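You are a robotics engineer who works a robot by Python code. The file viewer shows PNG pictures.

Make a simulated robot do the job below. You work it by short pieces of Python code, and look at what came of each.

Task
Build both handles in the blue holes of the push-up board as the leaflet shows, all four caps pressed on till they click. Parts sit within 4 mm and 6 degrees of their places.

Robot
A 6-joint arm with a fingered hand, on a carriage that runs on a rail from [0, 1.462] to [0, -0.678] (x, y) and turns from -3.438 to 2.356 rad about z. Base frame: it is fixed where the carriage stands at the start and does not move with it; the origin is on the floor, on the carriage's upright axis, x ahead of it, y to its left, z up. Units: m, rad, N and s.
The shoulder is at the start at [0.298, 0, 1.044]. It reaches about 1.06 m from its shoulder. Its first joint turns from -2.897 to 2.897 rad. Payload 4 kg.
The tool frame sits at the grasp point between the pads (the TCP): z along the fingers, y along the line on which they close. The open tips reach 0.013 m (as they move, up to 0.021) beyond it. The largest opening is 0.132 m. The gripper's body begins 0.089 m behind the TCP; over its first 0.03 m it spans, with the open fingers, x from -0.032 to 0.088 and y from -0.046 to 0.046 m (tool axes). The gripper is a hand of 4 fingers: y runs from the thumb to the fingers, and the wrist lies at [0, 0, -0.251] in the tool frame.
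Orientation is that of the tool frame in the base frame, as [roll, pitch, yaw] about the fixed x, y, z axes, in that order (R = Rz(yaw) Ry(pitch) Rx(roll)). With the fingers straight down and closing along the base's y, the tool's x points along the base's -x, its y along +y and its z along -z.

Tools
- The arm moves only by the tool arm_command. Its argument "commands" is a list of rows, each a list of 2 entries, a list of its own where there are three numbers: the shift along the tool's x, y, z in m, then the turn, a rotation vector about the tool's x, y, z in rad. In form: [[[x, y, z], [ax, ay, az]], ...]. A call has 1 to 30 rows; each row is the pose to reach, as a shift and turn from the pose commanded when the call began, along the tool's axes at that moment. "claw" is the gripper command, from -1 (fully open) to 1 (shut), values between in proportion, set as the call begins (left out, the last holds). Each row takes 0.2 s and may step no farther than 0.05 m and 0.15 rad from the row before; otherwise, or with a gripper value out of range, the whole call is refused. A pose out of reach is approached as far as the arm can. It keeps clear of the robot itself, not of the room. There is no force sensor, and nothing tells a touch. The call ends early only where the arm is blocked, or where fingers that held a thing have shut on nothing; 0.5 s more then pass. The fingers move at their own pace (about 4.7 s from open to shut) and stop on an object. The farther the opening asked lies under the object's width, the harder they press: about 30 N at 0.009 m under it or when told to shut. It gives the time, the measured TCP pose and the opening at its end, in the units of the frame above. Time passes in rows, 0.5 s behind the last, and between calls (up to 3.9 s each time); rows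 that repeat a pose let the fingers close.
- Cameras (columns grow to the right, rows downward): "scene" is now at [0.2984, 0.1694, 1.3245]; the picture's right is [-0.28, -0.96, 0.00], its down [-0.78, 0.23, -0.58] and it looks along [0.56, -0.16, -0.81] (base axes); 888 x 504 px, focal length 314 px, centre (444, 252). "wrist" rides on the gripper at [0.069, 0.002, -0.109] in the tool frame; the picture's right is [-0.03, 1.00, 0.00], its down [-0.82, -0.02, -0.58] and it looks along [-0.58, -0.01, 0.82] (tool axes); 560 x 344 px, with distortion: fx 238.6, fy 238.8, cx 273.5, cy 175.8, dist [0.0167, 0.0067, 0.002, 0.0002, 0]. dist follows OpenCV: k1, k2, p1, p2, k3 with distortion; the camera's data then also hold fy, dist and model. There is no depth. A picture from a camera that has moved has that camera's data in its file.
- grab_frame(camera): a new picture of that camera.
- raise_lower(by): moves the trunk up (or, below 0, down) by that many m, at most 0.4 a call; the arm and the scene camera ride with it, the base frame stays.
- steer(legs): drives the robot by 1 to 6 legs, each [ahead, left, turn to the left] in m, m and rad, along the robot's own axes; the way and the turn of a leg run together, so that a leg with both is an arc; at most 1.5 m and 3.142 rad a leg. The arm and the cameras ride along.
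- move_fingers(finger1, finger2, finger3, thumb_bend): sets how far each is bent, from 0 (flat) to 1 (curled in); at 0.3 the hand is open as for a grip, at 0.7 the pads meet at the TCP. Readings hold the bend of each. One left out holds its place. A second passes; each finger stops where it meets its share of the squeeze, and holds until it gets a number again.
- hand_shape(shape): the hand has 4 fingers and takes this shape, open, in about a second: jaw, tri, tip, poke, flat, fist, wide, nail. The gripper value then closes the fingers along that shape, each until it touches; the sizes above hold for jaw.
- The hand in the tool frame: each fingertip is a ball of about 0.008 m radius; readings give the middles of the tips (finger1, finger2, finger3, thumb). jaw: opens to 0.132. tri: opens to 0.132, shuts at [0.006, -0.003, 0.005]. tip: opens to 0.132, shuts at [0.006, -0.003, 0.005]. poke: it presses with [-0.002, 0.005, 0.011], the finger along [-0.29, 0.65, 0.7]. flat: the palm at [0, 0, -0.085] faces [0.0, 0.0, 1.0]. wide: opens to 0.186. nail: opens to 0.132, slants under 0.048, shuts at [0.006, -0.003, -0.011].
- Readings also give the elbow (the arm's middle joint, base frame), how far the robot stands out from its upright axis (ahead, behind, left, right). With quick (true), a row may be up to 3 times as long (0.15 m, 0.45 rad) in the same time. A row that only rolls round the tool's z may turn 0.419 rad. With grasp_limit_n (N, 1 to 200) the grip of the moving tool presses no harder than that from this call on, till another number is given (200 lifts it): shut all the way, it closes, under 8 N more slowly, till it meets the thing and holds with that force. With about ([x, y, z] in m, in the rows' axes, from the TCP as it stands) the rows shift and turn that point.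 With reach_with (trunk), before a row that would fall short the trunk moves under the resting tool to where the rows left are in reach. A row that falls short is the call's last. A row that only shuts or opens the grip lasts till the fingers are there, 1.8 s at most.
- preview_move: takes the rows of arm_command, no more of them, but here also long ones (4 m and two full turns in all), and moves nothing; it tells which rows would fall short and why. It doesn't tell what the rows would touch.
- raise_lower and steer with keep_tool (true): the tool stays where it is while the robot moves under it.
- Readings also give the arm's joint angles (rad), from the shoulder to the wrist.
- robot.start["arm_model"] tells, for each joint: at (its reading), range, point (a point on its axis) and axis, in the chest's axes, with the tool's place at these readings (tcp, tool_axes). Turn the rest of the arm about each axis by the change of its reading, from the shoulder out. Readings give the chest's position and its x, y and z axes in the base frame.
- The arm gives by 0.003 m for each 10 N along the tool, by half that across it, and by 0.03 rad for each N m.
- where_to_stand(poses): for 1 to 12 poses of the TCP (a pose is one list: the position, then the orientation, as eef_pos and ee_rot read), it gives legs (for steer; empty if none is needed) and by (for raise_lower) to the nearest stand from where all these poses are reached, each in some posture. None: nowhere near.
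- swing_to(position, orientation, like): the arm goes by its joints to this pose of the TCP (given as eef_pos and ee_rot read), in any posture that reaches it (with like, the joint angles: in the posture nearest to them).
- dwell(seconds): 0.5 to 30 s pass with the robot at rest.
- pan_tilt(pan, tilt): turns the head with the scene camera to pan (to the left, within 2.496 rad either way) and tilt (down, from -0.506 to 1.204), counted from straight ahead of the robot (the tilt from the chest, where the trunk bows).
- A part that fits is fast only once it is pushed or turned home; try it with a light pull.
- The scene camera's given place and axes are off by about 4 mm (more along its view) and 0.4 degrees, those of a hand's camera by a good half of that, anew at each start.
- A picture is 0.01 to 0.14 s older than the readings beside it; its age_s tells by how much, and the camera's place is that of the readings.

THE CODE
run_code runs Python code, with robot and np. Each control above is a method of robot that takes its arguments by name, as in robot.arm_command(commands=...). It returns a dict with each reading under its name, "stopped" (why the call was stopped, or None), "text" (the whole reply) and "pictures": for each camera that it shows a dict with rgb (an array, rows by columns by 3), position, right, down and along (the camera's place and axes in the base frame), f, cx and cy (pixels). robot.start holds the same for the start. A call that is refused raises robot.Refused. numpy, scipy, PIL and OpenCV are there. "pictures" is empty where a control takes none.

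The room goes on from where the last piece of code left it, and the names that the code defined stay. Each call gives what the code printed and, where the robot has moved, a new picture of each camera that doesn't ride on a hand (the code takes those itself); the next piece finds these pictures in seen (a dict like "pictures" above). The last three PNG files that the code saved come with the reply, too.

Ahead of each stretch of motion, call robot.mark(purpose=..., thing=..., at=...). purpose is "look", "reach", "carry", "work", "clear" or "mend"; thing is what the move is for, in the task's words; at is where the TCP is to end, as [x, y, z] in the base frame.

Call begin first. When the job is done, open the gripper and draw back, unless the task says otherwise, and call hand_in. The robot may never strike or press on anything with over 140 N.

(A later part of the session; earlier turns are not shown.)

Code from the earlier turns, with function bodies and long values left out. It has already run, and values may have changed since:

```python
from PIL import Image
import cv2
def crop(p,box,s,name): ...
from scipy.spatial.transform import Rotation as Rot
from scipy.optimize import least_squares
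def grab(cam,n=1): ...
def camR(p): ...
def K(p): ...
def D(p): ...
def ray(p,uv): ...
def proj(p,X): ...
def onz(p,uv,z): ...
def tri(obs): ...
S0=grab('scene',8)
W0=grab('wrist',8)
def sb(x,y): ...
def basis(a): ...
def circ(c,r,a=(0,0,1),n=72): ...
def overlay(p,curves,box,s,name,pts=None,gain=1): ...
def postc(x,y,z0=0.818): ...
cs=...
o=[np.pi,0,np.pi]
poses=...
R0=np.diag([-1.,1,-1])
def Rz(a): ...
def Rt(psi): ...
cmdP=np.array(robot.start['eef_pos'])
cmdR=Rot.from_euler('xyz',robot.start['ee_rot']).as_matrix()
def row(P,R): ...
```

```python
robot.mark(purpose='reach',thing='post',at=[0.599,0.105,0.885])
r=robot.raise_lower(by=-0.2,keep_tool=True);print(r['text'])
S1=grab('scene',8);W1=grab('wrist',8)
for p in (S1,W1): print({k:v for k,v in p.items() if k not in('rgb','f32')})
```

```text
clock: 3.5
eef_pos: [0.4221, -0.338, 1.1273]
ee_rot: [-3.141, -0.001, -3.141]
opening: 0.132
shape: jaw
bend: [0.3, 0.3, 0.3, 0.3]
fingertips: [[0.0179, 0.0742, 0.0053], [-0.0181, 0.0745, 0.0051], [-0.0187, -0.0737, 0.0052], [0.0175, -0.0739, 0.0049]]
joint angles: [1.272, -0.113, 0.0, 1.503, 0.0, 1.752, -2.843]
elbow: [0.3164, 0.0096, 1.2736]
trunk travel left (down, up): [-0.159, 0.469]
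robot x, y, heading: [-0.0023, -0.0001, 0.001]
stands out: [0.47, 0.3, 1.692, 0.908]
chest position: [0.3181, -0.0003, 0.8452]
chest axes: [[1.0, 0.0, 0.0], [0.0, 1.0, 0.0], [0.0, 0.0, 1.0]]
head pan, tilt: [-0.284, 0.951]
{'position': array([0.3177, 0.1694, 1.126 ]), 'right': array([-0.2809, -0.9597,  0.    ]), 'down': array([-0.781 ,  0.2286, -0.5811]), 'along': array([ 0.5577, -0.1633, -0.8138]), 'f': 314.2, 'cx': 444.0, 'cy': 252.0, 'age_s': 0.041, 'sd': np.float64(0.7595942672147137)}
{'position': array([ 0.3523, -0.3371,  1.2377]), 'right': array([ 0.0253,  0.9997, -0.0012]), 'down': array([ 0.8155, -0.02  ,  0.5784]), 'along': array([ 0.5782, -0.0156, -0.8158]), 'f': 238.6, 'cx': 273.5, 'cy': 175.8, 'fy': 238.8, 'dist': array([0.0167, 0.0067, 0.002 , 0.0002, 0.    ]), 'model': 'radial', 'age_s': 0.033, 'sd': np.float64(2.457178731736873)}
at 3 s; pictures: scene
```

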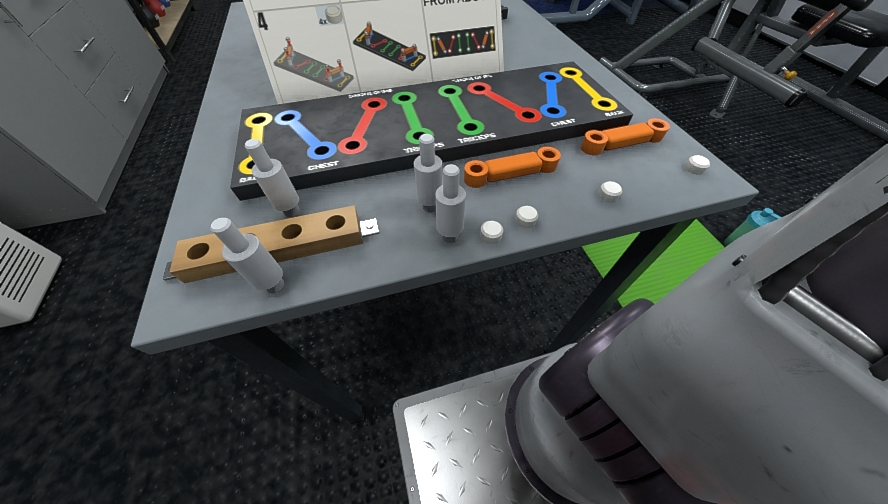

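```python
robot.mark(purpose='look',thing='push-up board',at=r['eef_pos'])
r=robot.pan_tilt(pan=-0.25,tilt=0.55)
S2=grab('scene',8)
from scipy.ndimage import map_coordinates
CAL={'scene':np.zeros(6),'wrist':np.zeros(6)}
def cname(p): return 'wrist' if 'dist' in p else 'scene'
def cal(p,c=None):
    c=CAL[cname(p)] if c is None else c
    R=camR(p);q=dict(p);q['position']=p['position']+R@c[:3];R=R@Rot.from_rotvec(c[3:6]).as_matrix()
    q['right'],q['down'],q['along']=R.T;return q
def edges(p,X,T,w=2.0,sign=0,thr=6):
    uv=proj(p,X);t=proj(p,X+1e-4*T)-uv;t/=np.linalg.norm(t,axis=1)[:,None];n=np.c_[t[:,1],-t[:,0]]
    s=np.arange(-w-1.5,w+1.51,0.1)
    q=uv[:,None,:]+s[None,:,None]*n[:,None,:]
    if 'spl' not in p:
        from scipy.ndimage import spline_filter
        p['spl']=[spline_filter(cv2.GaussianBlur(p['f32'][...,k],(0,0),0.5)) for k in range(3)]
    pr=np.stack([map_coordinates(p['spl'][k],[q[...,1]-.5,q[...,0]-.5],order=3,prefilter=False,mode='mirror') for k in range(3)],-1)
    g=np.gradient(pr,0.1,axis=1);gm=np.linalg.norm(g,axis=2)/1.732
    if sign: gm=gm*(np.sign(g.sum(2))==sign)
    E=np.zeros_like(uv);ok=np.zeros(len(uv),bool);H,Wd=p['rgb'].shape[:2]
    for i in range(len(uv)):
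        m=gm[i]*(abs(s)<=w)*np.exp(-s**2/(2*w*w));j=m.argmax()
        while 0<j<len(s)-1 and max(gm[i,j+1],gm[i,j-1])>gm[i,j]: j+=1 if gm[i,j+1]>gm[i,j-1] else -1
        if abs(s[j])>w or gm[i,j]<thr or not(3<uv[i,0]<Wd-3 and 3<uv[i,1]<H-3): continue
        a,b,c=gm[i,j-1:j+2];d=0.5*(a-c)/(a-2*b+c-1e-9)
        E[i]=uv[i]+(s[j]+0.1*d)*n[i];ok[i]=True
    return E,n,ok
def circT(c,r,a=(0,0,1),n=48):
    X=circ(c,r,a,n);return X,np.cross(np.array(a,float),X-np.array(c))/r
def fitmodel(ps,model,x0,ws=(3,2,1.2),prior=None,thr=6):
    x=np.array(x0,float);x00=x.copy()
    for w in ws:
        xr=x.copy()
        M=[edges(p,*model(x,p,xr),w=w,thr=thr) for p in ps]
        def res(x):
            o=[((proj(p,model(x,p,xr)[0])-E)*n).sum(1)[ok] for p,(E,n,ok) in zip(ps,M)]
            if prior is not None:o.append((x-x00)/np.array(prior)*0.3)
            return np.concatenate(o)
        if sum(m[2].sum() for m in M)<6: return x,9,0,M
        s=least_squares(res,x,loss='cauchy',f_scale=0.25*max(1,w/1.2),x_scale=1e-3,diff_step=None);x=s.x
    nt=sum(len(m[2]) for m in M)
    return x,np.median(abs(s.fun)),(abs(s.fun)<0.4).sum()/nt,M
def fitcirc(p,c,r,ws=(2.5,1.5,1.0),thr=8):
    x,e,fr,M=fitmodel([p],lambda x,p,xr:circT((x[0],x[1],c[2]),x[2]),[c[0],c[1],r],ws,prior=[.02,.02,.001],thr=thr)
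    return np.array([x[0],x[1],c[2]]),x[2],e,fr
hp={'yLf':(238,229),'yLn':(243,357),'bLf':(307,221),'bLn':(394,318),'rLn':(465,302),'rLf':(510,182),'gLf':(582,162),'gLn':(620,276),'gRf':(692,140),'gRn':(740,250),'rRf':(764,132),'rRn':(877,214),'bRn':(937,202),'bRf':(939,97),'yRf':(990,82),'yRn':(1062,180)}
HOLE={k:onz(S0,sb(*v),0.848) for k,v in hp.items()}
OBS=[]
def darkinit(q,X,R=5):
    uv=proj(q,X)[0];H,Wd=q['rgb'].shape[:2]
    if not(8<uv[0]<Wd-8 and 8<uv[1]<H-8) or (X-q['position'])@q['along']<0.02: return None
    m=(q['f32'].max(2)<75).astype(np.uint8);n,l,st,ce=cv2.connectedComponentsWithStats(m,connectivity=4)
    A=cv2.contourArea(proj(q,circ(X,0.009)).astype(np.float32))
    d=np.linalg.norm(ce+.5-uv,axis=1)+1e3*((st[:,4]<0.4*A)|(st[:,4]>1.6*A));j=d.argmin()
    return onz(q,ce[j]+.5,X[2]) if d[j]<R+0.3*A**.5 else None
def addholes(p,verbose=True):
    q=cal(p);out=[]
    for k,X in HOLE.items():
        c=darkinit(q,X)
        if c is None: continue
        c,rr,e,fr=fitcirc(q,c,0.009,ws=(1.5,1.0))
        if fr>0.85 and abs(rr-.009)<.0015:
            OBS.append((p,k,proj(q,c)[0]));out.append('%s %s r%.1f'%(k,np.round((c-X)[:2]*1e3,1),rr*1e3))
    if verbose:print('; '.join(out))
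def bundle():
    ks=list(HOLE);x0=np.r_[CAL['scene'],CAL['wrist'],HOLE[ks[0]][2],np.concatenate([HOLE[k][:2] for k in ks])]
    G={}
    for p,k,uv in OBS: G.setdefault(id(p),[p,[],[]]);G[id(p)][1].append(ks.index(k));G[id(p)][2].append(uv)
    def res(x,sp=False):
        Hs=np.c_[x[13:].reshape(-1,2),np.full(len(ks),x[12])];o=[]
        for p,ii,uv in G.values():
            o.append((proj(cal(p,x[:6] if cname(p)=='scene' else x[6:12]),Hs[ii])-uv).ravel()/0.15)
        if sp: return [round(float(np.sqrt((a**2).mean())*.15),2) for a in o]
        return np.concatenate(o+[x[:6]/[.003,.003,.005,.005,.005,.005],x[6:12]/[.0017,.0017,.003,.003,.003,.003]])
    s=least_squares(res,x0,x_scale=1e-3,loss='soft_l1');x=s.x
    CAL['scene'],CAL['wrist']=x[:6],x[6:12]
    for i,k in enumerate(ks):HOLE[k]=np.r_[x[13+2*i:15+2*i],x[12]]
    sd=np.sqrt(np.diag(np.linalg.inv(s.jac.T@s.jac)))
    print('rms',res(x,True));print(CAL,'sd',sd[:15]);print({k:HOLE[k] for k in ks if k[0]=='b'})
for p in (S0,S1,S2,W0,W1): addholes(p)
bundle()
```

```text
yLf [-0.5 -0.5] r9.9; yLn [-0.1 -0.7] r10.1; bLf [-0.7  0. ] r9.8; bLn [ 0.1 -0.4] r10.0; rLn [-0.8  0.1] r10.1; rLf [ 0. -0.] r9.7; gLf [-0.7  0.2] r9.8; gLn [-0.2 -0.1] r9.8; gRf [-1.  0.] r9.9; gRn [-0.3  0.2] r9.8; rRf [0.1 0.3] r9.6; rRn [-0.8 -0.4] r9.5; bRn [ 0.  -0.7] r9.7; bRf [-0.7 -0.1] r9.5; yRf [-0.5 -0.3] r9.9; yRn [-0.8  0.2] r10.0
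yLf [-2.4 -0.4] r10.1; bLf [-2.2  0.3] r10.1; bLn [-1.6 -0.1] r10.0; rLn [-2.2  0.6] r10.0; rLf [-1.4  0.7] r9.8; gLf [-1.8  0.8] r9.9; gRf [-2.1  1. ] r10.0; gRn [-1.2  1.1] r10.0; rRf [-1.   1.2] r9.9; rRn [-1.7  0.8] r9.8; bRn [-0.8  0.4] r9.8; bRf [-1.6  0.9] r9.6; yRf [-1.3  0.7] r10.1; yRn [-1.5  1.2] r10.0
yLf [1.1 1.1] r10.0; bLf [1.  1.5] r10.0; bLn [0.9 0.7] r10.1; rLn [0.2 1.2] r10.1; rLf [1.4 1. ] r9.8; gLf [0.8 1. ] r9.9; gLn [0.8 0.8] r9.9; gRf [0.2 0.7] r9.9; gRn [0.4 0.8] r10.0; rRf [1.  0.6] r9.7; rRn [-0.4  0.3] r9.7; bRn [ 0.4 -0.2] r9.8; bRf [-0.2  0.1] r9.6; yRf [-0.1  0. ] r10.0; yRn [-0.5  0.5] r10.0
bLf [-5.2 -0.7] r9.9; bLn [-4.2 -1.3] r10.1; rLn [-4.6 -0.6] r9.7; bRn [-3.6  0.2] r10.1; bRf [-5.3  1.4] r9.8; yRf [-5.2  1.8] r10.0; yRn [-4.2  1.8] r10.4
bLf [-4.4  0.5] r10.0; bLn [-3.6 -0.5] r10.1; rLn [-4.2  0.2] r9.8; bRn [-2.8  0.2] r10.1; bRf [-4.3  1.5] r10.0; yRf [-4.1  1.9] r10.1; yRn [-3.8  1.8] r10.4
rms [0.03, 0.02, 0.02, 0.11, 0.11]
{'scene': array([ 0.0006,  0.0027, -0.002 , -0.0019, -0.004 , -0.002 ]), 'wrist': array([ 0.0003, -0.0005, -0.001 , -0.    , -0.0001, -0.0005])} sd [0.0017 0.0007 0.0003 0.0011 0.0006 0.0004 0.0015 0.0012 0.0015 0.0019 0.0017 0.0008 0.0006 0.0012 0.0017]
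{'bLf': array([0.8246, 0.2793, 0.8458]), 'bLn': array([0.7249, 0.2329, 0.8458]), 'bRn': array([ 0.7249, -0.1307,  0.8458]), 'bRf': array([ 0.8245, -0.1772,  0.8458])}
at 5 s; pictures: scene
```

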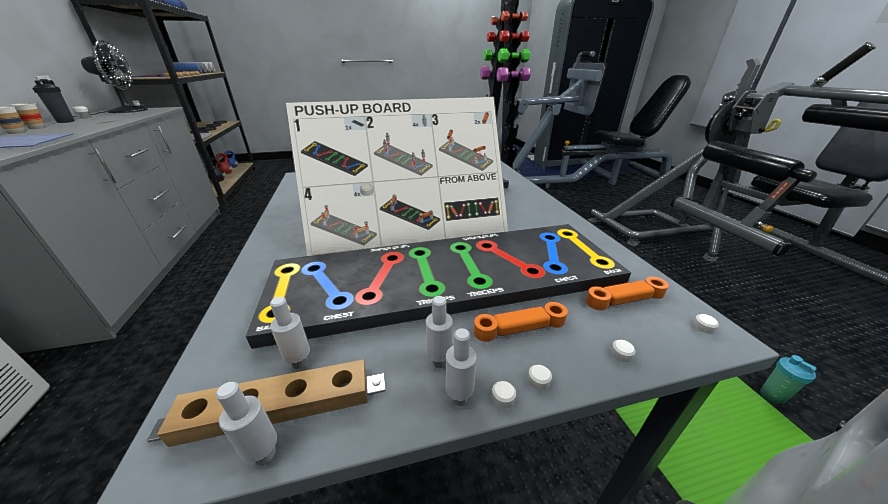

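```python
def sil(p,c,a,r,h0,h1,n=10):
    a=np.array(a,float);a/=np.linalg.norm(a);c=np.array(c,float);d=p['position']-c;d=d-a*(d@a);L=np.linalg.norm(d);u=d/L;v=np.cross(a,u)
    co=min(r/L,0.999);si=np.sqrt(1-co*co);h=np.linspace(h0,h1,n)
    X=np.vstack([c+r*(co*u+s*si*v)+np.outer(h,a) for s in(1,-1)]);return X,np.tile(a,(2*n,1))
def arc(p,c,a,r,h,t0,t1,n=16):
    a=np.array(a,float);a/=np.linalg.norm(a);c=np.array(c,float);d=p['position']-c;d=d-a*(d@a);u=d/np.linalg.norm(d);v=np.cross(a,u)
    t=np.radians(np.linspace(t0,t1,n));return c+h*a+r*(np.outer(np.cos(t),u)+np.outer(np.sin(t),v)),np.outer(-np.sin(t),u)+np.outer(np.cos(t),v)
def cat(L): return np.vstack([l[0] for l in L]),np.vstack([l[1] for l in L])
Z=np.array([0,0,1.])
# c = centre of shoulder (top of body)
def postM(p,c,a,Lb,Lp,Lt,rb,rp,rt,rtt,peg=True):
    L=[sil(p,c,a,rb,-Lb+.003,-.003,16),arc(p,c,a,rb,0,-125,125,30),arc(p,c,a,rb,-Lb,-70,70,14),sil(p,c,a,rt,.003,Lt-.005,8),arc(p,c,a,rtt,Lt,120,240,10)]
    if peg:L+=[sil(p,c,a,rp,-Lb-Lp+.004,-Lb-.012,3),arc(p,c,a,rp-.001,-Lb-Lp,-50,50,8)]
    return cat(L)
P0=[(0.6397,0.2795),(0.5326,0.2991),(0.5988,0.1063),(0.544,0.0963)]
SS=[cal(p) for p in (S0,S1,S2)]
tops={'A':[(280+254/7,225+134/7),(253.5,143.5),(278,300)],'B':[(280+181/7,225+576/7),(222,225),(228.5,389)],'C':[(280+1047/7,225+101/7),(427,138),(440,299)],'D':[(280+1158/7,225+285/7),(451,170),(461.5,334)]}
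P0={k:tri(list(zip(SS,v)))[0] for k,v in tops.items()};print(P0)
def mod(x,p,xr): return cat([postM(p,(x[8+2*i],x[9+2*i],x[0]),Z,*x[1:8]) for i in range(4)])
x,e,fr,M=fitmodel(SS,mod,np.r_[0.896,.055,.02,.032,.016,.009,.0075,.0065,np.concatenate([v[:2] for v in P0.values()])],ws=(2,1.5,1,1),prior=[.01]*16,thr=3)
print(x,e,fr);PD=x[1:8].copy();POST={k:np.r_[x[8+2*i:10+2*i],x[0]] for i,k in enumerate(P0)}
overlay(SS[2],[mod(x,SS[2],x)[0]],(200,285,330,475),6,'a.png');overlay(SS[2],[mod(x,SS[2],x)[0]],(410,285,580,415),8,'b.png')
crop(S2,(410,285,580,415),8,'c.png')
```

```text
{'A': array([0.6377, 0.2821, 0.9276]), 'B': array([0.5323, 0.3027, 0.9235]), 'C': array([0.5974, 0.1071, 0.9267]), 'D': array([0.5437, 0.0971, 0.9246])}
[0.8935 0.0531 0.0199 0.033  0.0161 0.0102 0.0079 0.0068 0.64   0.2837 0.5309 0.3028 0.5979 0.1075 0.5429 0.097 ] 0.1474083085345339 0.7923850574712644
at 5 s; pictures: a.png, b.png, c.png
```

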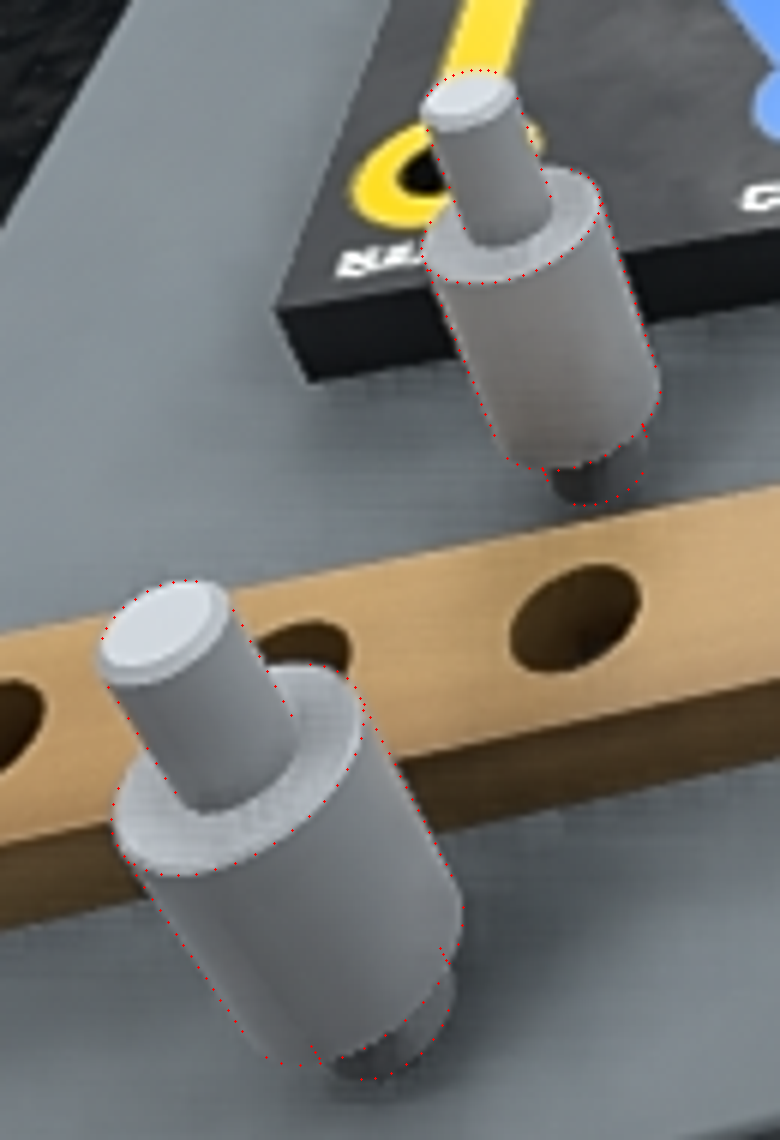

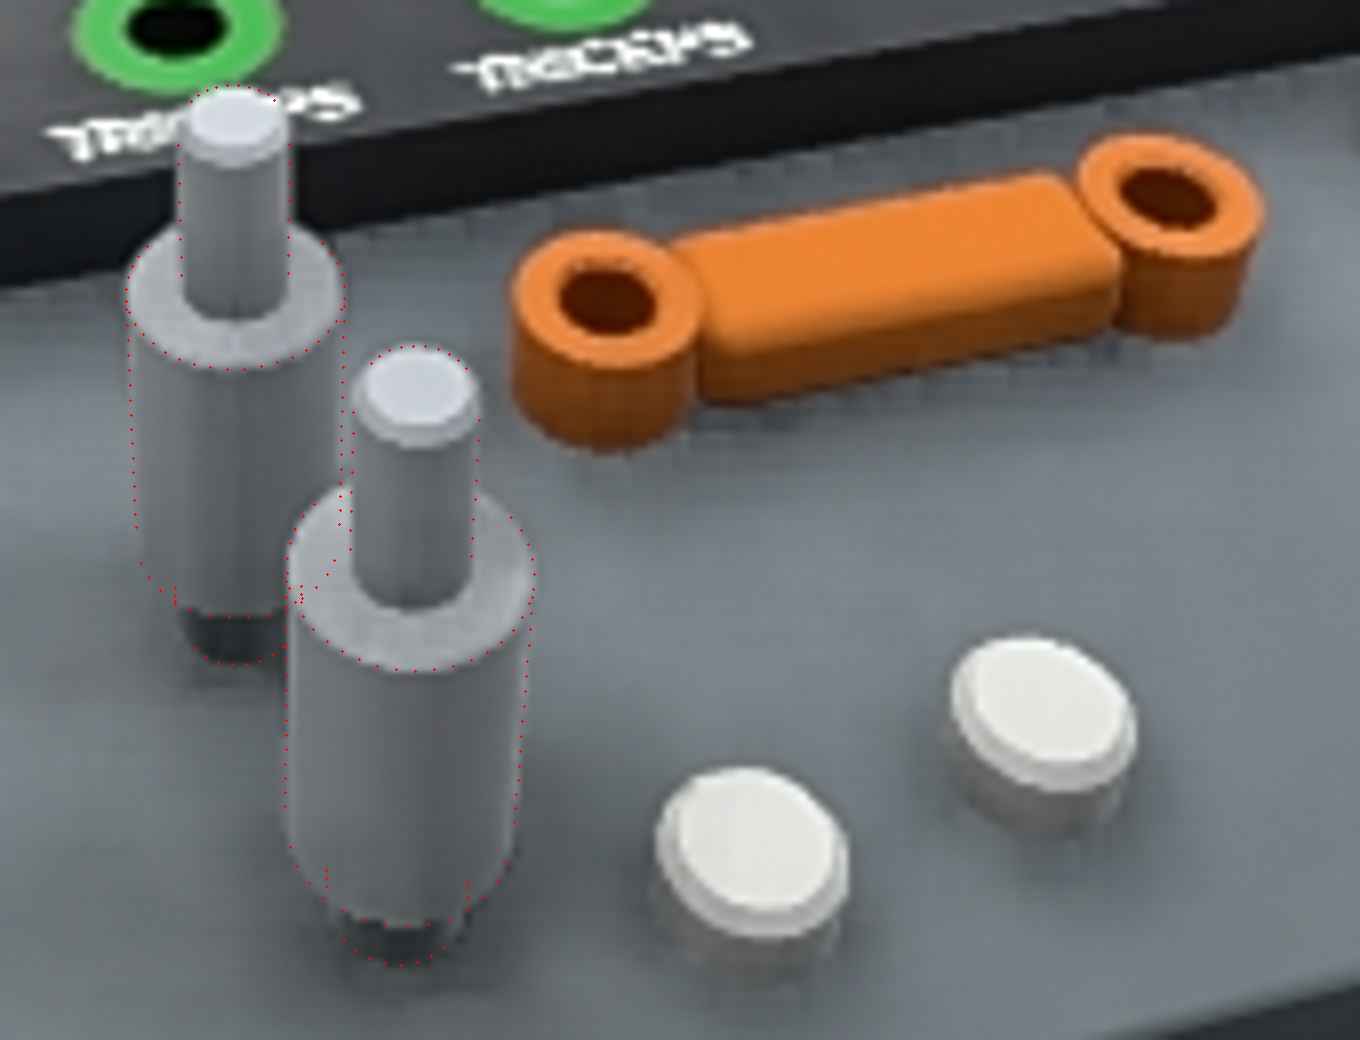

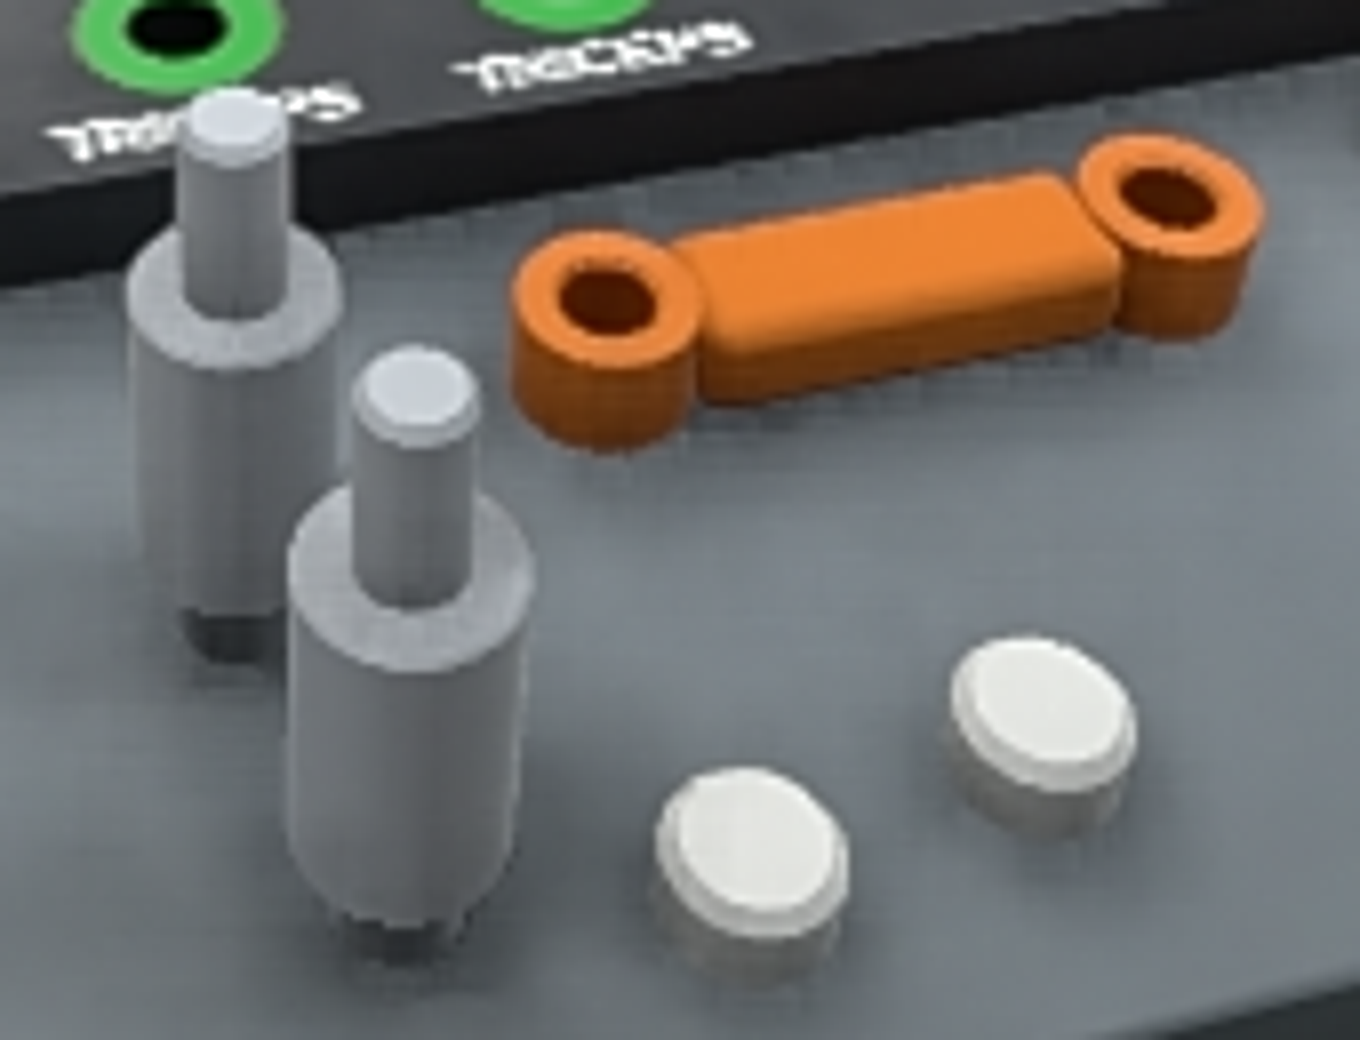

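```python
from scipy.spatial.transform import Slerp
cmdP=np.array([0.4216,-0.3385,1.127]);cmdR=R0.copy()
LOG=[]
def clawfor(o): return float(np.clip(1-2*o/0.132,-1,1))
def plan(wps,R=None,v=0.2,blend=0.04,rot=(0,1),w=0.6,nmin=2):
    R=cmdR if R is None else R
    pts=[cmdP.copy()]+[np.array(a,float) for a in wps];path=[pts[0]]
    for i in range(1,len(pts)-1):
        a,b,c=pts[i-1:i+2];l1=np.linalg.norm(b-a);l2=np.linalg.norm(c-b)
        p1=b+(a-b)/l1*min(blend,l1*.5);p2=b+(c-b)/l2*min(blend,l2*.5)
        for t in np.linspace(0,1,12): path.append((1-t)**2*p1+2*t*(1-t)*b+t*t*p2)
    path=np.array(path+[pts[-1]]);s=np.r_[0,np.cumsum(np.linalg.norm(np.diff(path,axis=0),axis=1)+1e-9)]
    rv=Rot.from_matrix(cmdR.T@R).as_rotvec()
    for n in range(nmin,61):
        t=np.linspace(0,1,400);ta=min(0.5,3/n);vel=np.sin(np.pi/2*np.clip(np.minimum(t,1-t)/ta,0,1));u=np.cumsum(vel);u/=u[-1]
        u=np.interp(np.linspace(0,1,n+1),t,u)
        k=np.clip((u-rot[0])/(rot[1]-rot[0]),0,1);k=0.5*k+0.5*k*k*(3-2*k)
        if np.diff(u).max()*s[-1]<=v*0.2 and np.diff(k).max()*np.linalg.norm(rv)<=w*0.2: break
    return [(np.array([np.interp(a*s[-1],s,path[:,j]) for j in range(3)]),cmdR@Rot.from_rotvec(rv*b).as_matrix()) for a,b in zip(u[1:],k[1:])]
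def run(poses,quiet=False,**kw):
    global cmdP,cmdR,r
    for i in range(0,len(poses),30):
        ch=poses[i:i+30]
        r=robot.arm_command(commands=[[[float(a) for a in b] for b in row(P,R)] for P,R in ch],**kw)
        cmdP,cmdR=ch[-1][0].copy(),ch[-1][1].copy()
        Rm=Rot.from_euler('xyz',r['ee_rot']).as_matrix();LOG.append((cmdP.copy(),cmdR.copy(),r))
        print('t',r['clock'],'n',len(ch),'cmd',cmdP,'err mm',np.round((np.array(r['eef_pos'])-cmdP)*1e3,1),'rot mrad',np.round(Rot.from_matrix(Rm@cmdR.T).as_rotvec()*1e3,1),'open',r['opening'],'stopped',r['stopped'])
        if r['stopped']: print(r['text']);raise RuntimeError('stopped')
    return r
def go(wps,R=None,v=0.2,blend=0.04,rot=(0,1),w=0.6,nmin=2,hold=0,check=True,**kw):
    ps=plan(wps,R,v,blend,rot,w,nmin);ps+=[ps[-1]]*hold
    if check:
        t=robot.preview_move(commands=[[[float(a) for a in b] for b in row(P,Q)] for P,Q in (ps if len(ps)<=30 else ps[1::2][:29]+[ps[-1]])])['text']
        if 'every row is in reach' not in t: print(t);raise RuntimeError('reach')
    return run(ps,**kw)
C=POST['C']
robot.mark(purpose='reach',thing='post',at=[C[0],C[1],0.872])
go([(C[0],C[1]-0.02,1.04),(C[0],C[1],0.965)],R0,v=0.22,blend=0.08,claw=clawfor(0.06))
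print(r['text'])
S3=grab('scene',4);W3=grab('wrist',8)
print({k:v for k,v in W3.items() if k not in('rgb','f32')},S3['position'])
addholes(W3);addholes(S3)
overlay(cal(W3),[postM(cal(W3),POST[k],Z,*PD)[0] for k in 'CD'],(0,0,560,344),2.5,'a.png',gain=1.3)
crop(S3,(340,120,560,400),4,'b.png')
```

```text
would fall short: row 5, 6, 7, 8, 9, 10, 11, 12, 13, 14, 15 (row 5: the arm would meet the robot's body; short by 0.036 m and 0.0 rad; another posture of the arm reaches the last pose; with reach_with the robot looks for a place from which the rows are in reach)
fingertips at the last pose, as now bent (base frame): [[0.58, 0.182, 0.96], [0.616, 0.182, 0.96], [0.616, 0.034, 0.96], [0.58, 0.034, 0.96]]
Traceback (most recent call last):
  File "code9", line 39, in <module>
    go([(C[0],C[1]-0.02,1.04),(C[0],C[1],0.965)],R0,v=0.22,blend=0.08,claw=clawfor(0.06))
    ~~^^^^^^^^^^^^^^^^^^^^^^^^^^^^^^^^^^^^^^^^^^^^^^^^^^^^^^^^^^^^^^^^^^^^^^^^^^^^^^^^^^^
  File "code9", line 35, in go
    if 'every row is in reach' not in t: print(t);raise RuntimeError('reach')
                                                  ^^^^^^^^^^^^^^^^^^^^^^^^^^^
RuntimeError: reach
at 5 s; pictures: scene
```

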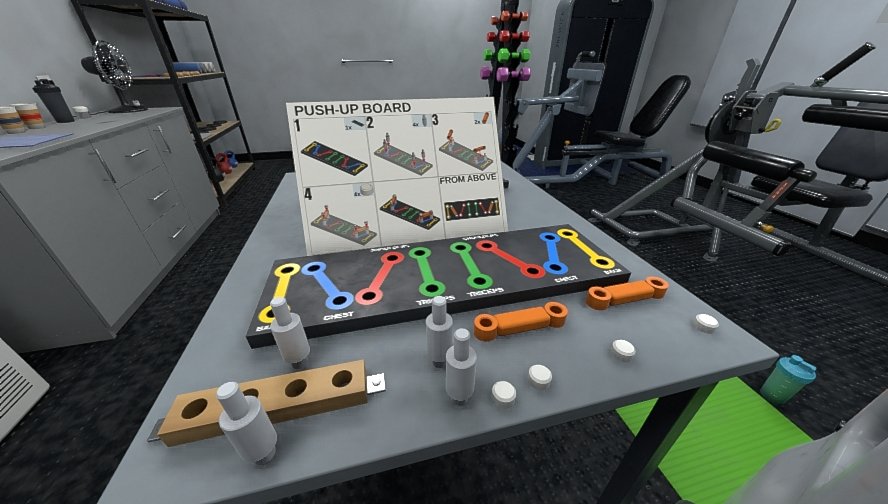

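```python
def pv(ps): return robot.preview_move(commands=[[[float(a) for a in b] for b in row(P,Q)] for P,Q in ps])['text'].split('\n')[0]
pre=[((0.60,-0.2,1.06),R0),((0.62,0,1.02),R0)]
print(pv(pre))
for n,P,psi in [('C',(0.598,0.1075,0.872),0),('D',(0.543,0.097,0.872),0),('A',(0.64,0.284,0.872),0),('B',(0.531,0.303,0.872),0),('cap1',(0.532,0.046,0.832),0),('cap2',(0.55,0.0,0.832),0),('cap3',(0.553,-0.134,0.832),0),('cap4',(0.566,-0.286,0.832),0),('g1',(0.635,0,0.835),-90),('g2',(0.65,-0.22,0.835),-90),('Lf',(0.824,0.279,0.88),0),('Ln',(0.725,0.233,0.88),0),('Rf',(0.824,-0.177,0.88),0)]:
    print(n,pv(pre+[((P[0],P[1],1.02),Rt(psi)),((P[0],P[1],0.93),Rt(psi)),(P,Rt(psi))]))
```

```text
every row is in reach
C every row is in reach
D every row is in reach
A every row is in reach
B every row is in reach
cap1 every row is in reach
cap2 every row is in reach
cap3 every row is in reach
cap4 every row is in reach
g1 every row is in reach
g2 every row is in reach
Lf every row is in reach
Ln every row is in reach
Rf every row is in reach
at 5 s; pictures: scene
```

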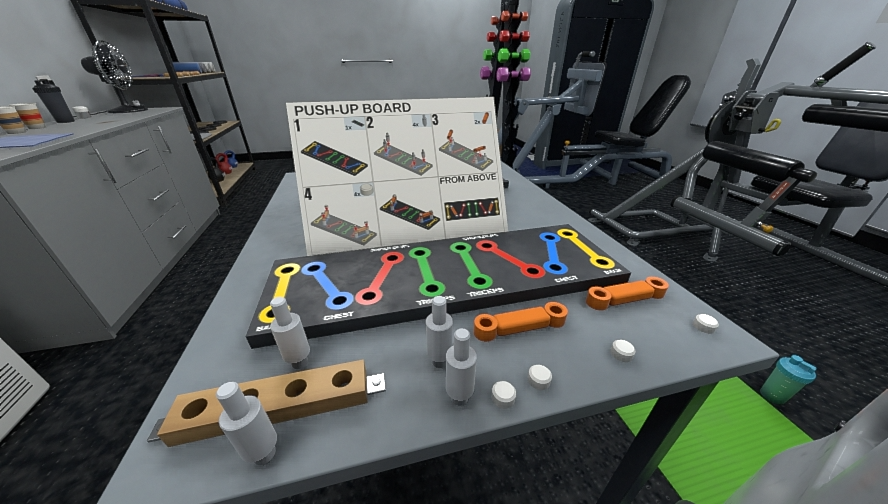

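```python
robot.mark(purpose='reach',thing='post',at=[C[0],C[1],0.872])
go([(0.60,-0.22,1.07),(C[0],C[1]-0.01,1.02),(C[0],C[1],0.965)],R0,v=0.22,blend=0.1,claw=clawfor(0.06))
print(r['text'])
S3=grab('scene',4);W3=grab('wrist',8)
print({k:v for k,v in W3.items() if k not in('rgb','f32')},S3['position'])
addholes(W3);addholes(S3)
overlay(cal(W3),[postM(cal(W3),POST[k],Z,*PD)[0] for k in 'CD'],(0,0,560,344),2.5,'a.png',gain=1.3)
crop(S3,(340,120,560,400),4,'b.png')
```

```text
t 8.3 n 16 cmd [0.5979 0.1075 0.965 ] err mm [-0.4 -1.1  1.1] rot mrad [-2.6  1.   0.6] open 0.0592 stopped None
clock: 8.3
eef_pos: [0.5975, 0.1064, 0.9661]
ee_rot: [-3.139, -0.001, -3.141]
opening: 0.0592
shape: jaw
bend: [0.52, 0.52, 0.52, 0.52]
fingertips: [[0.0176, 0.0386, 0.0052], [-0.0174, 0.038, 0.0051], [-0.0181, -0.0376, 0.0052], [0.0178, -0.0377, 0.0055]]
joint angles: [-0.367, -0.274, 0.0, 2.077, -0.002, 1.339, -1.204]
elbow: [0.247, -0.0299, 1.2663]
joints allow a turn about the tool's z of: [4.189, -1.745]
trunk travel left (down, up): [-0.159, 0.469]
robot x, y, heading: [-0.0023, -0.0001, 0.001]
stands out: [0.647, 0.3, 1.692, 0.908]
chest position: [0.3181, -0.0003, 0.8453]
chest axes: [[1.0, 0.0, 0.0], [0.0, 1.0, 0.0], [0.0, 0.0, 1.0]]
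head pan, tilt: [-0.248, 0.552]
{'position': array([0.5267, 0.1089, 1.0754]), 'right': array([ 0.0257,  0.9997, -0.0014]), 'down': array([ 0.8157, -0.0201,  0.5781]), 'along': array([ 0.5779, -0.0159, -0.8159]), 'f': 238.6, 'cx': 273.5, 'cy': 175.8, 'fy': 238.8, 'dist': array([0.0167, 0.0067, 0.002 , 0.0002, 0.    ]), 'model': 'radial', 'age_s': 0.02, 'sd': np.float64(5.539108323693406)} [0.3353 0.1677 1.1593]
rLf [-0.7  0.3] r10.4; gLf [-0.7  0.2] r10.4; gRf [-0.8  0.2] r10.3
yLf [-0.1  0.1] r10.0; bLf [-0.1  0. ] r10.0; bLn [-0.1 -0.1] r10.1; rLn [-0.1  0. ] r10.1; gLf [0.1 0.1] r9.9; gLn [0.  0.1] r9.9; gRf [-0.  0.] r9.9; rRn [-0.1 -0. ] r9.7; bRn [-0.1  0.1] r9.7; bRf [-0.1  0. ] r9.6; yRf [-0.1  0.1] r9.9; yRn [ 0.1 -0.1] r10.0
at 8 s; pictures: scene, a.png, b.png
```

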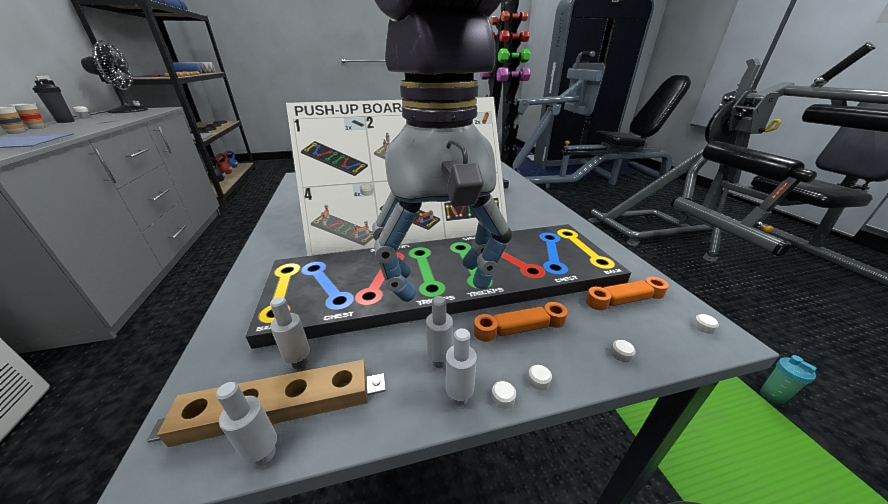

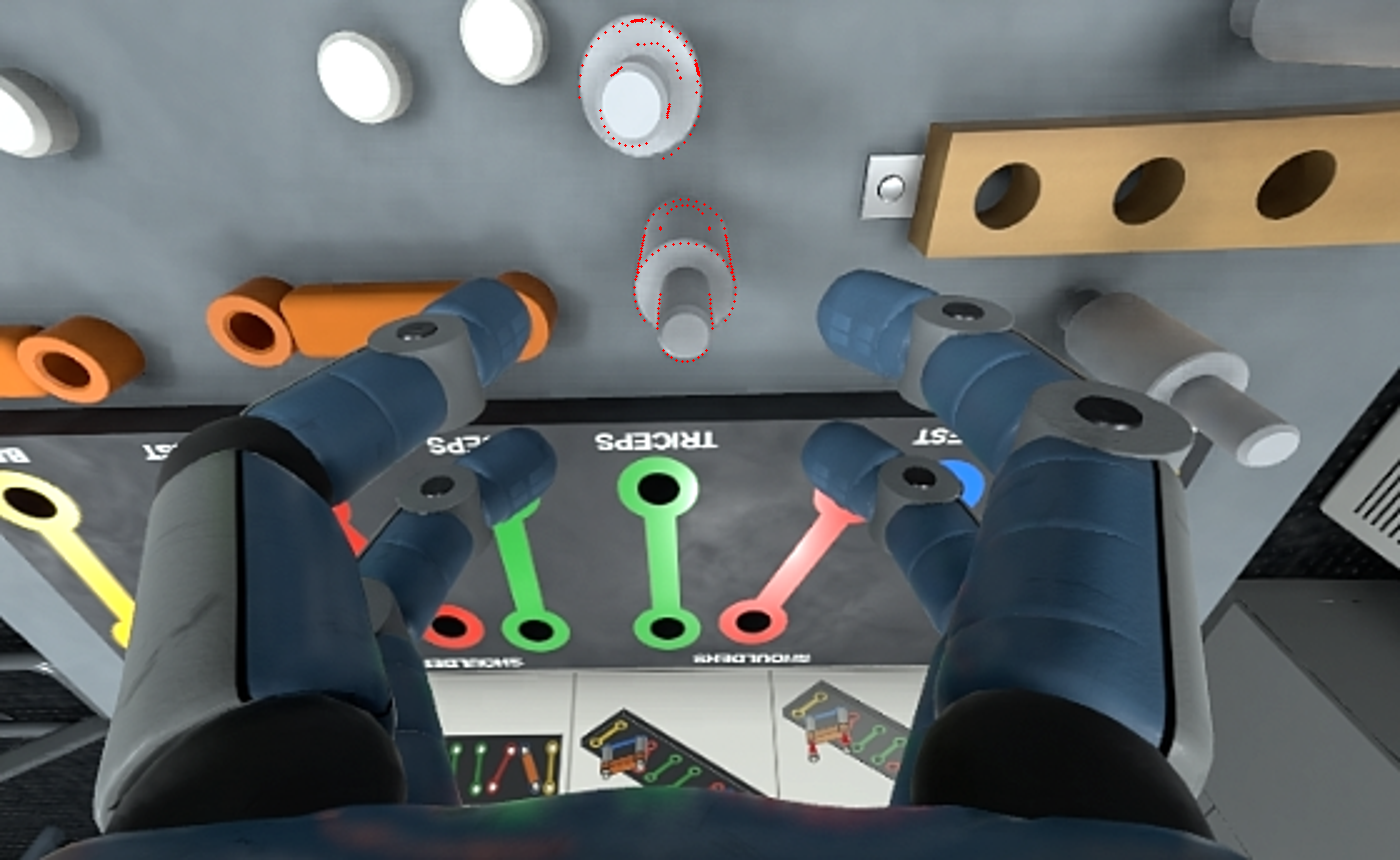

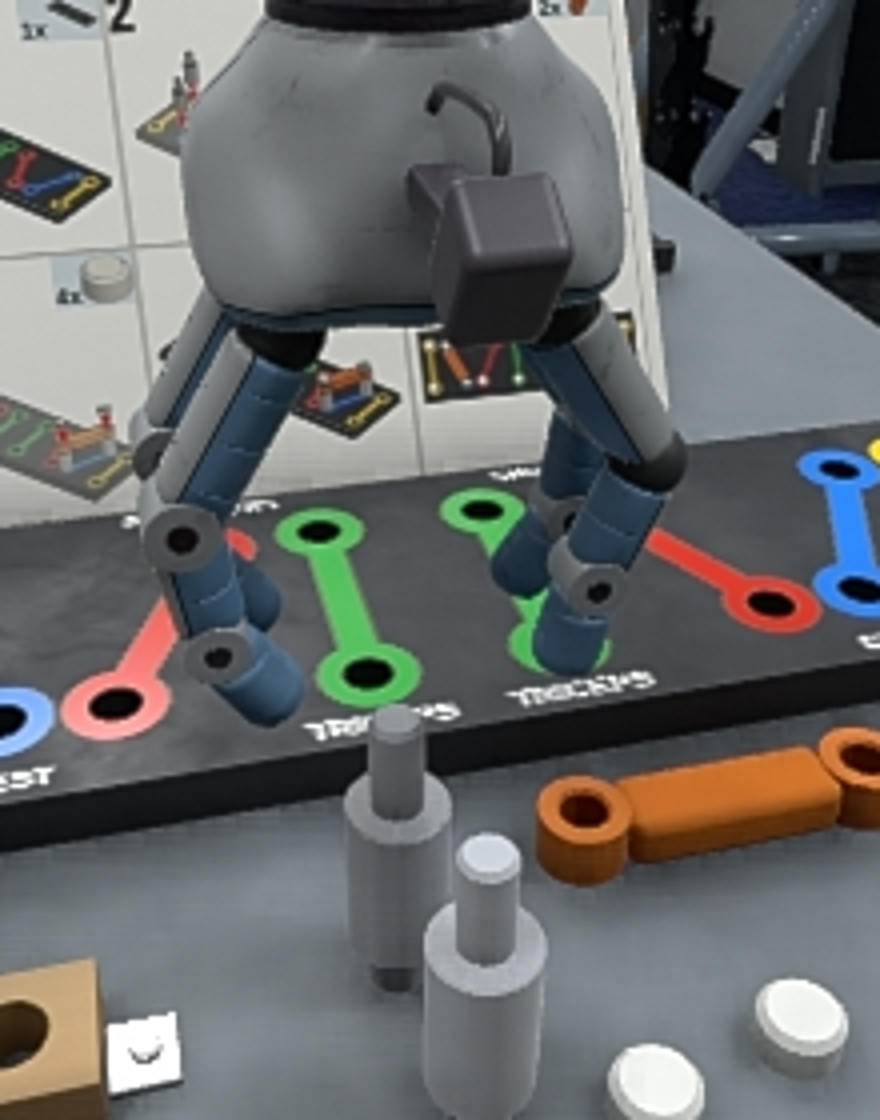

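```python
def toolpose(r): return np.array(r['eef_pos']),Rot.from_euler('xyz',r['ee_rot']).as_matrix()
def sph(p,c,rad,dirv,span=70,n=14):
    d=c-p['position'];L=np.linalg.norm(d);d=d/L;u=dirv-d*(dirv@d);u/=np.linalg.norm(u);v=np.cross(d,u);t=np.radians(np.linspace(-span,span,n))
    return c-d*rad*rad/L+rad*(np.outer(np.cos(t),u)+np.outer(np.sin(t),v)),np.outer(-np.sin(t),u)+np.outer(np.cos(t),v)
def tipsM(p,P,R,tips,rad):
    return cat([sph(p,P+R@t,rad,R@np.array([0,-np.sign(t[1])*0.7,0.7])) for t in np.array(tips)])
W3=grab('wrist',8);print(W3['sd'],W3['position'])
q=cal(W3);s=cal(S3)
x,e,fr,M=fitmodel([q],lambda x,p,xr:cat([postM(p,POST[k]+x,Z,*PD,peg=False) for k in 'ACD']+[circT(HOLE[k]+x,.0102) for k in('gLn','gLf','gRf','rLf','yRn')]),[0,0,0],thr=3);print('scene objects seen by wrist, offset',x,e,fr)
for ps in ([q],[s],[q,s]):
    x,e,fr,M=fitmodel(ps,lambda x,p,xr:tipsM(p,cmdP+x[:3],cmdR,r['fingertips'],x[3]),[0,0,0,.009],ws=(4,2,1.5),prior=[.003,.003,.003,.003]);print(x,e,fr)
overlay(q,[tipsM(q,cmdP+x[:3],cmdR,r['fingertips'],x[3])[0]],(140,60,420,240),5,'a.png',gain=1.3)
overlay(s,[tipsM(s,cmdP+x[:3],cmdR,r['fingertips'],x[3])[0]],(370,230,520,320),8,'b.png',gain=1.3)
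```

```text
3.945377711216893 [0.5267 0.1089 1.0754]
scene objects seen by wrist, offset [-0.0011  0.0002  0.0003] 0.16092550927050764 0.7490842490842491
[-0.0023 -0.0004  0.0007  0.0095] 0.3880093273162395 0.35714285714285715
[-0.0151  0.001   0.0112  0.0094] 0.27589441181094293 0.6785714285714286
[-0.0025 -0.0005  0.0008  0.0095] 0.5936727061450722 0.2857142857142857
at 8 s; pictures: a.png, b.png
```

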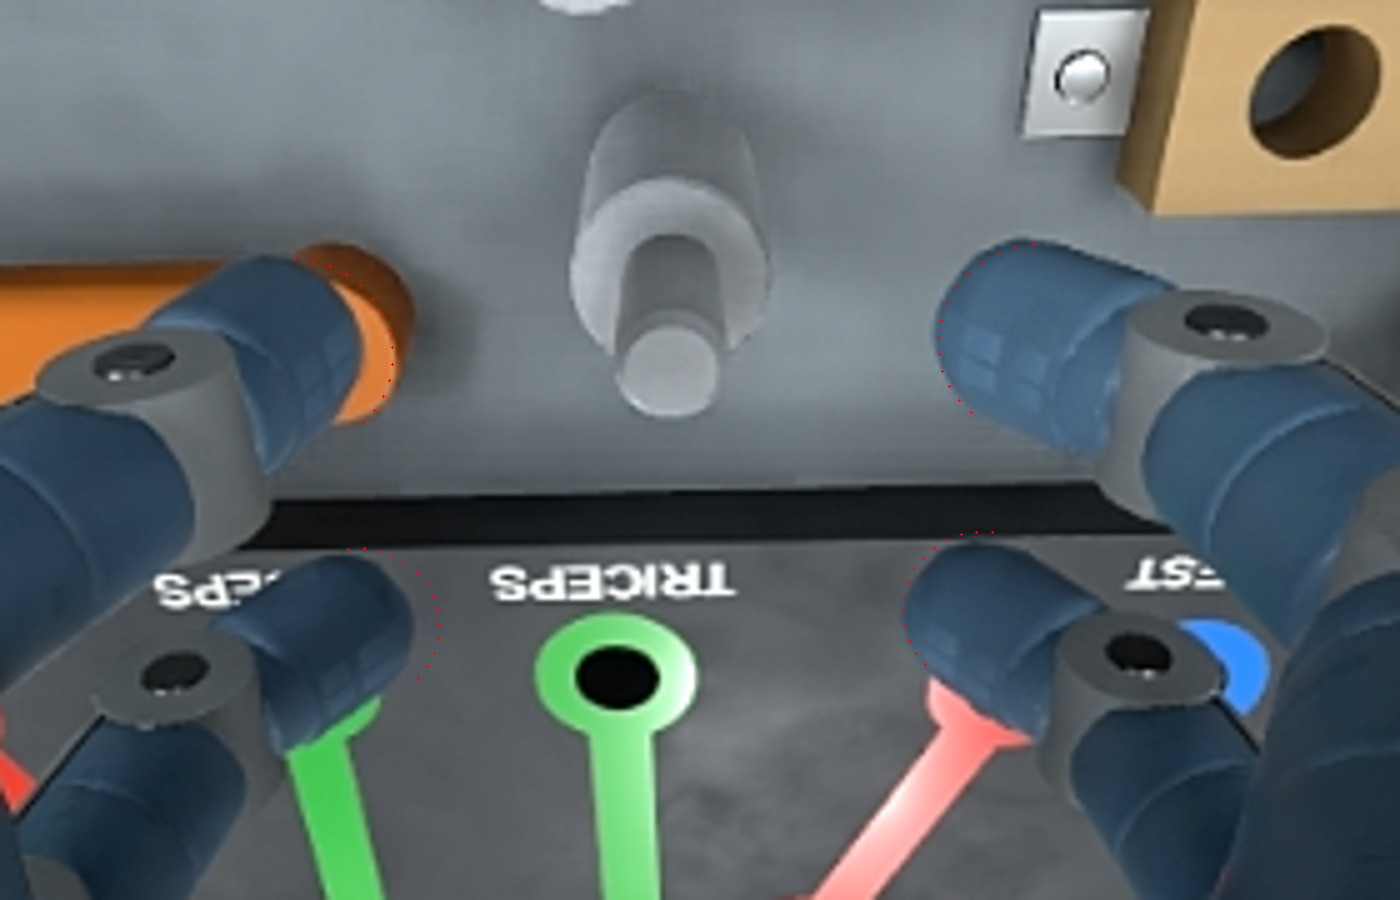

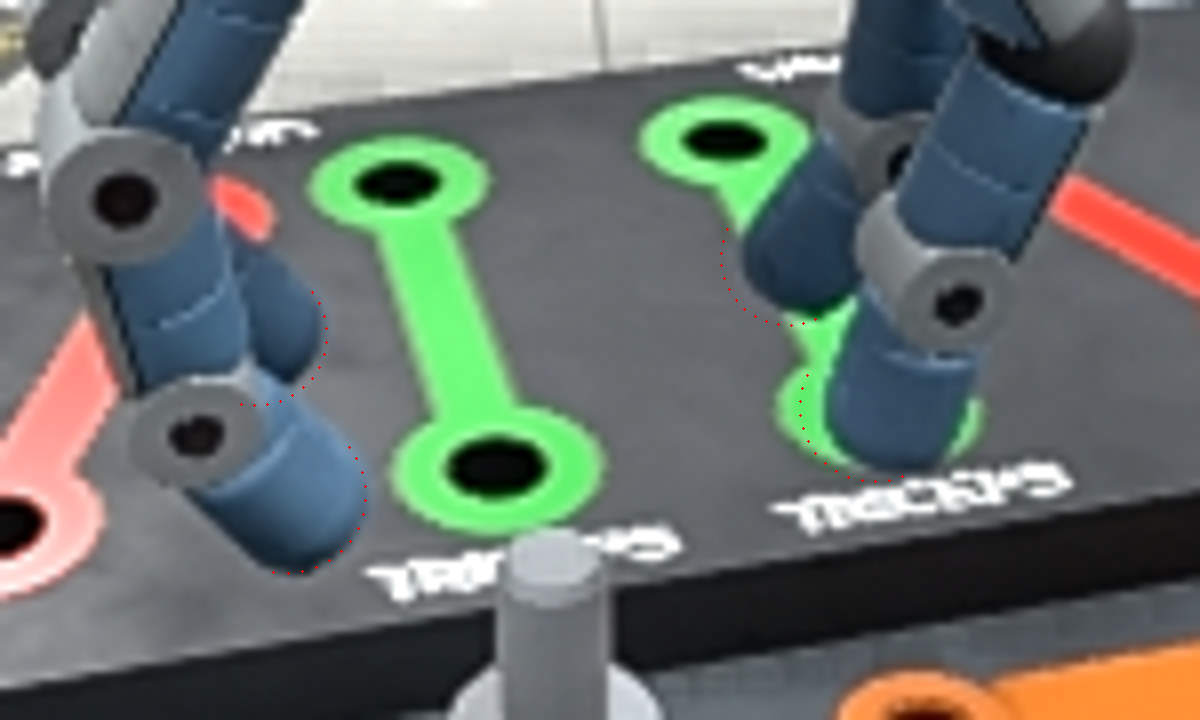

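```python
def tp(r,dy):
    t=np.array(r['fingertips']);t[:,1]+=np.sign(t[:,1])*dy;t[:,0]=np.sign(t[:,0])*.018;t[:,2]=.005;return t
q=cal(W3);q['position']=q['position']+[0.0011,-0.0002,-0.0003]
for ps in ([q],[s],[q,s]):
    x,e,fr,M=fitmodel(ps,lambda x,p,xr:tipsM(p,cmdP+x[:3],cmdR,tp(r,x[4]),x[3]),[-.001,-0.002,0.001,.009,0.001],ws=(3,2,1.5),prior=[.002,.003,.002,.003,.003]);print(x,e,fr)
overlay(q,[tipsM(q,cmdP+x[:3],cmdR,tp(r,x[4]),x[3])[0]],(140,60,420,240),5,'a.png',gain=1.3)
overlay(s,[tipsM(s,cmdP+x[:3],cmdR,tp(r,x[4]),x[3])[0]],(370,230,520,320),8,'b.png',gain=1.3)
am=robot.start['arm_model']
def fk(qs,chest):
    P=np.array(am['tcp']);R=np.array(am['tool_axes']).T
    for i in range(6,-1,-1):
        ax=np.array(am['axis'][i])
        if not ax.any():continue
        Q=Rot.from_rotvec(ax/np.linalg.norm(ax)*(qs[i]-am['at'][i])).as_matrix();o=np.array(am['point'][i]);P=o+Q@(P-o);R=Q@R
    return P+chest,R
P,R=fk(r['joint angles'],np.array(r['chest position']));print(P,Rot.from_matrix(R@R0.T).as_rotvec())
```

```text
[-0.0024 -0.0025  0.0019  0.0094  0.0009] 0.18557173686160328 0.6785714285714286
[-0.0099 -0.0002  0.0069  0.0092  0.0006] 0.2541264125885646 0.75
[-0.0019 -0.0024  0.0008  0.0094  0.0012] 0.2781925281326141 0.6160714285714286
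[0.5972 0.1065 0.9654] [-0.0019 -0.0002  0.0006]
at 8 s; pictures: a.png, b.png
```

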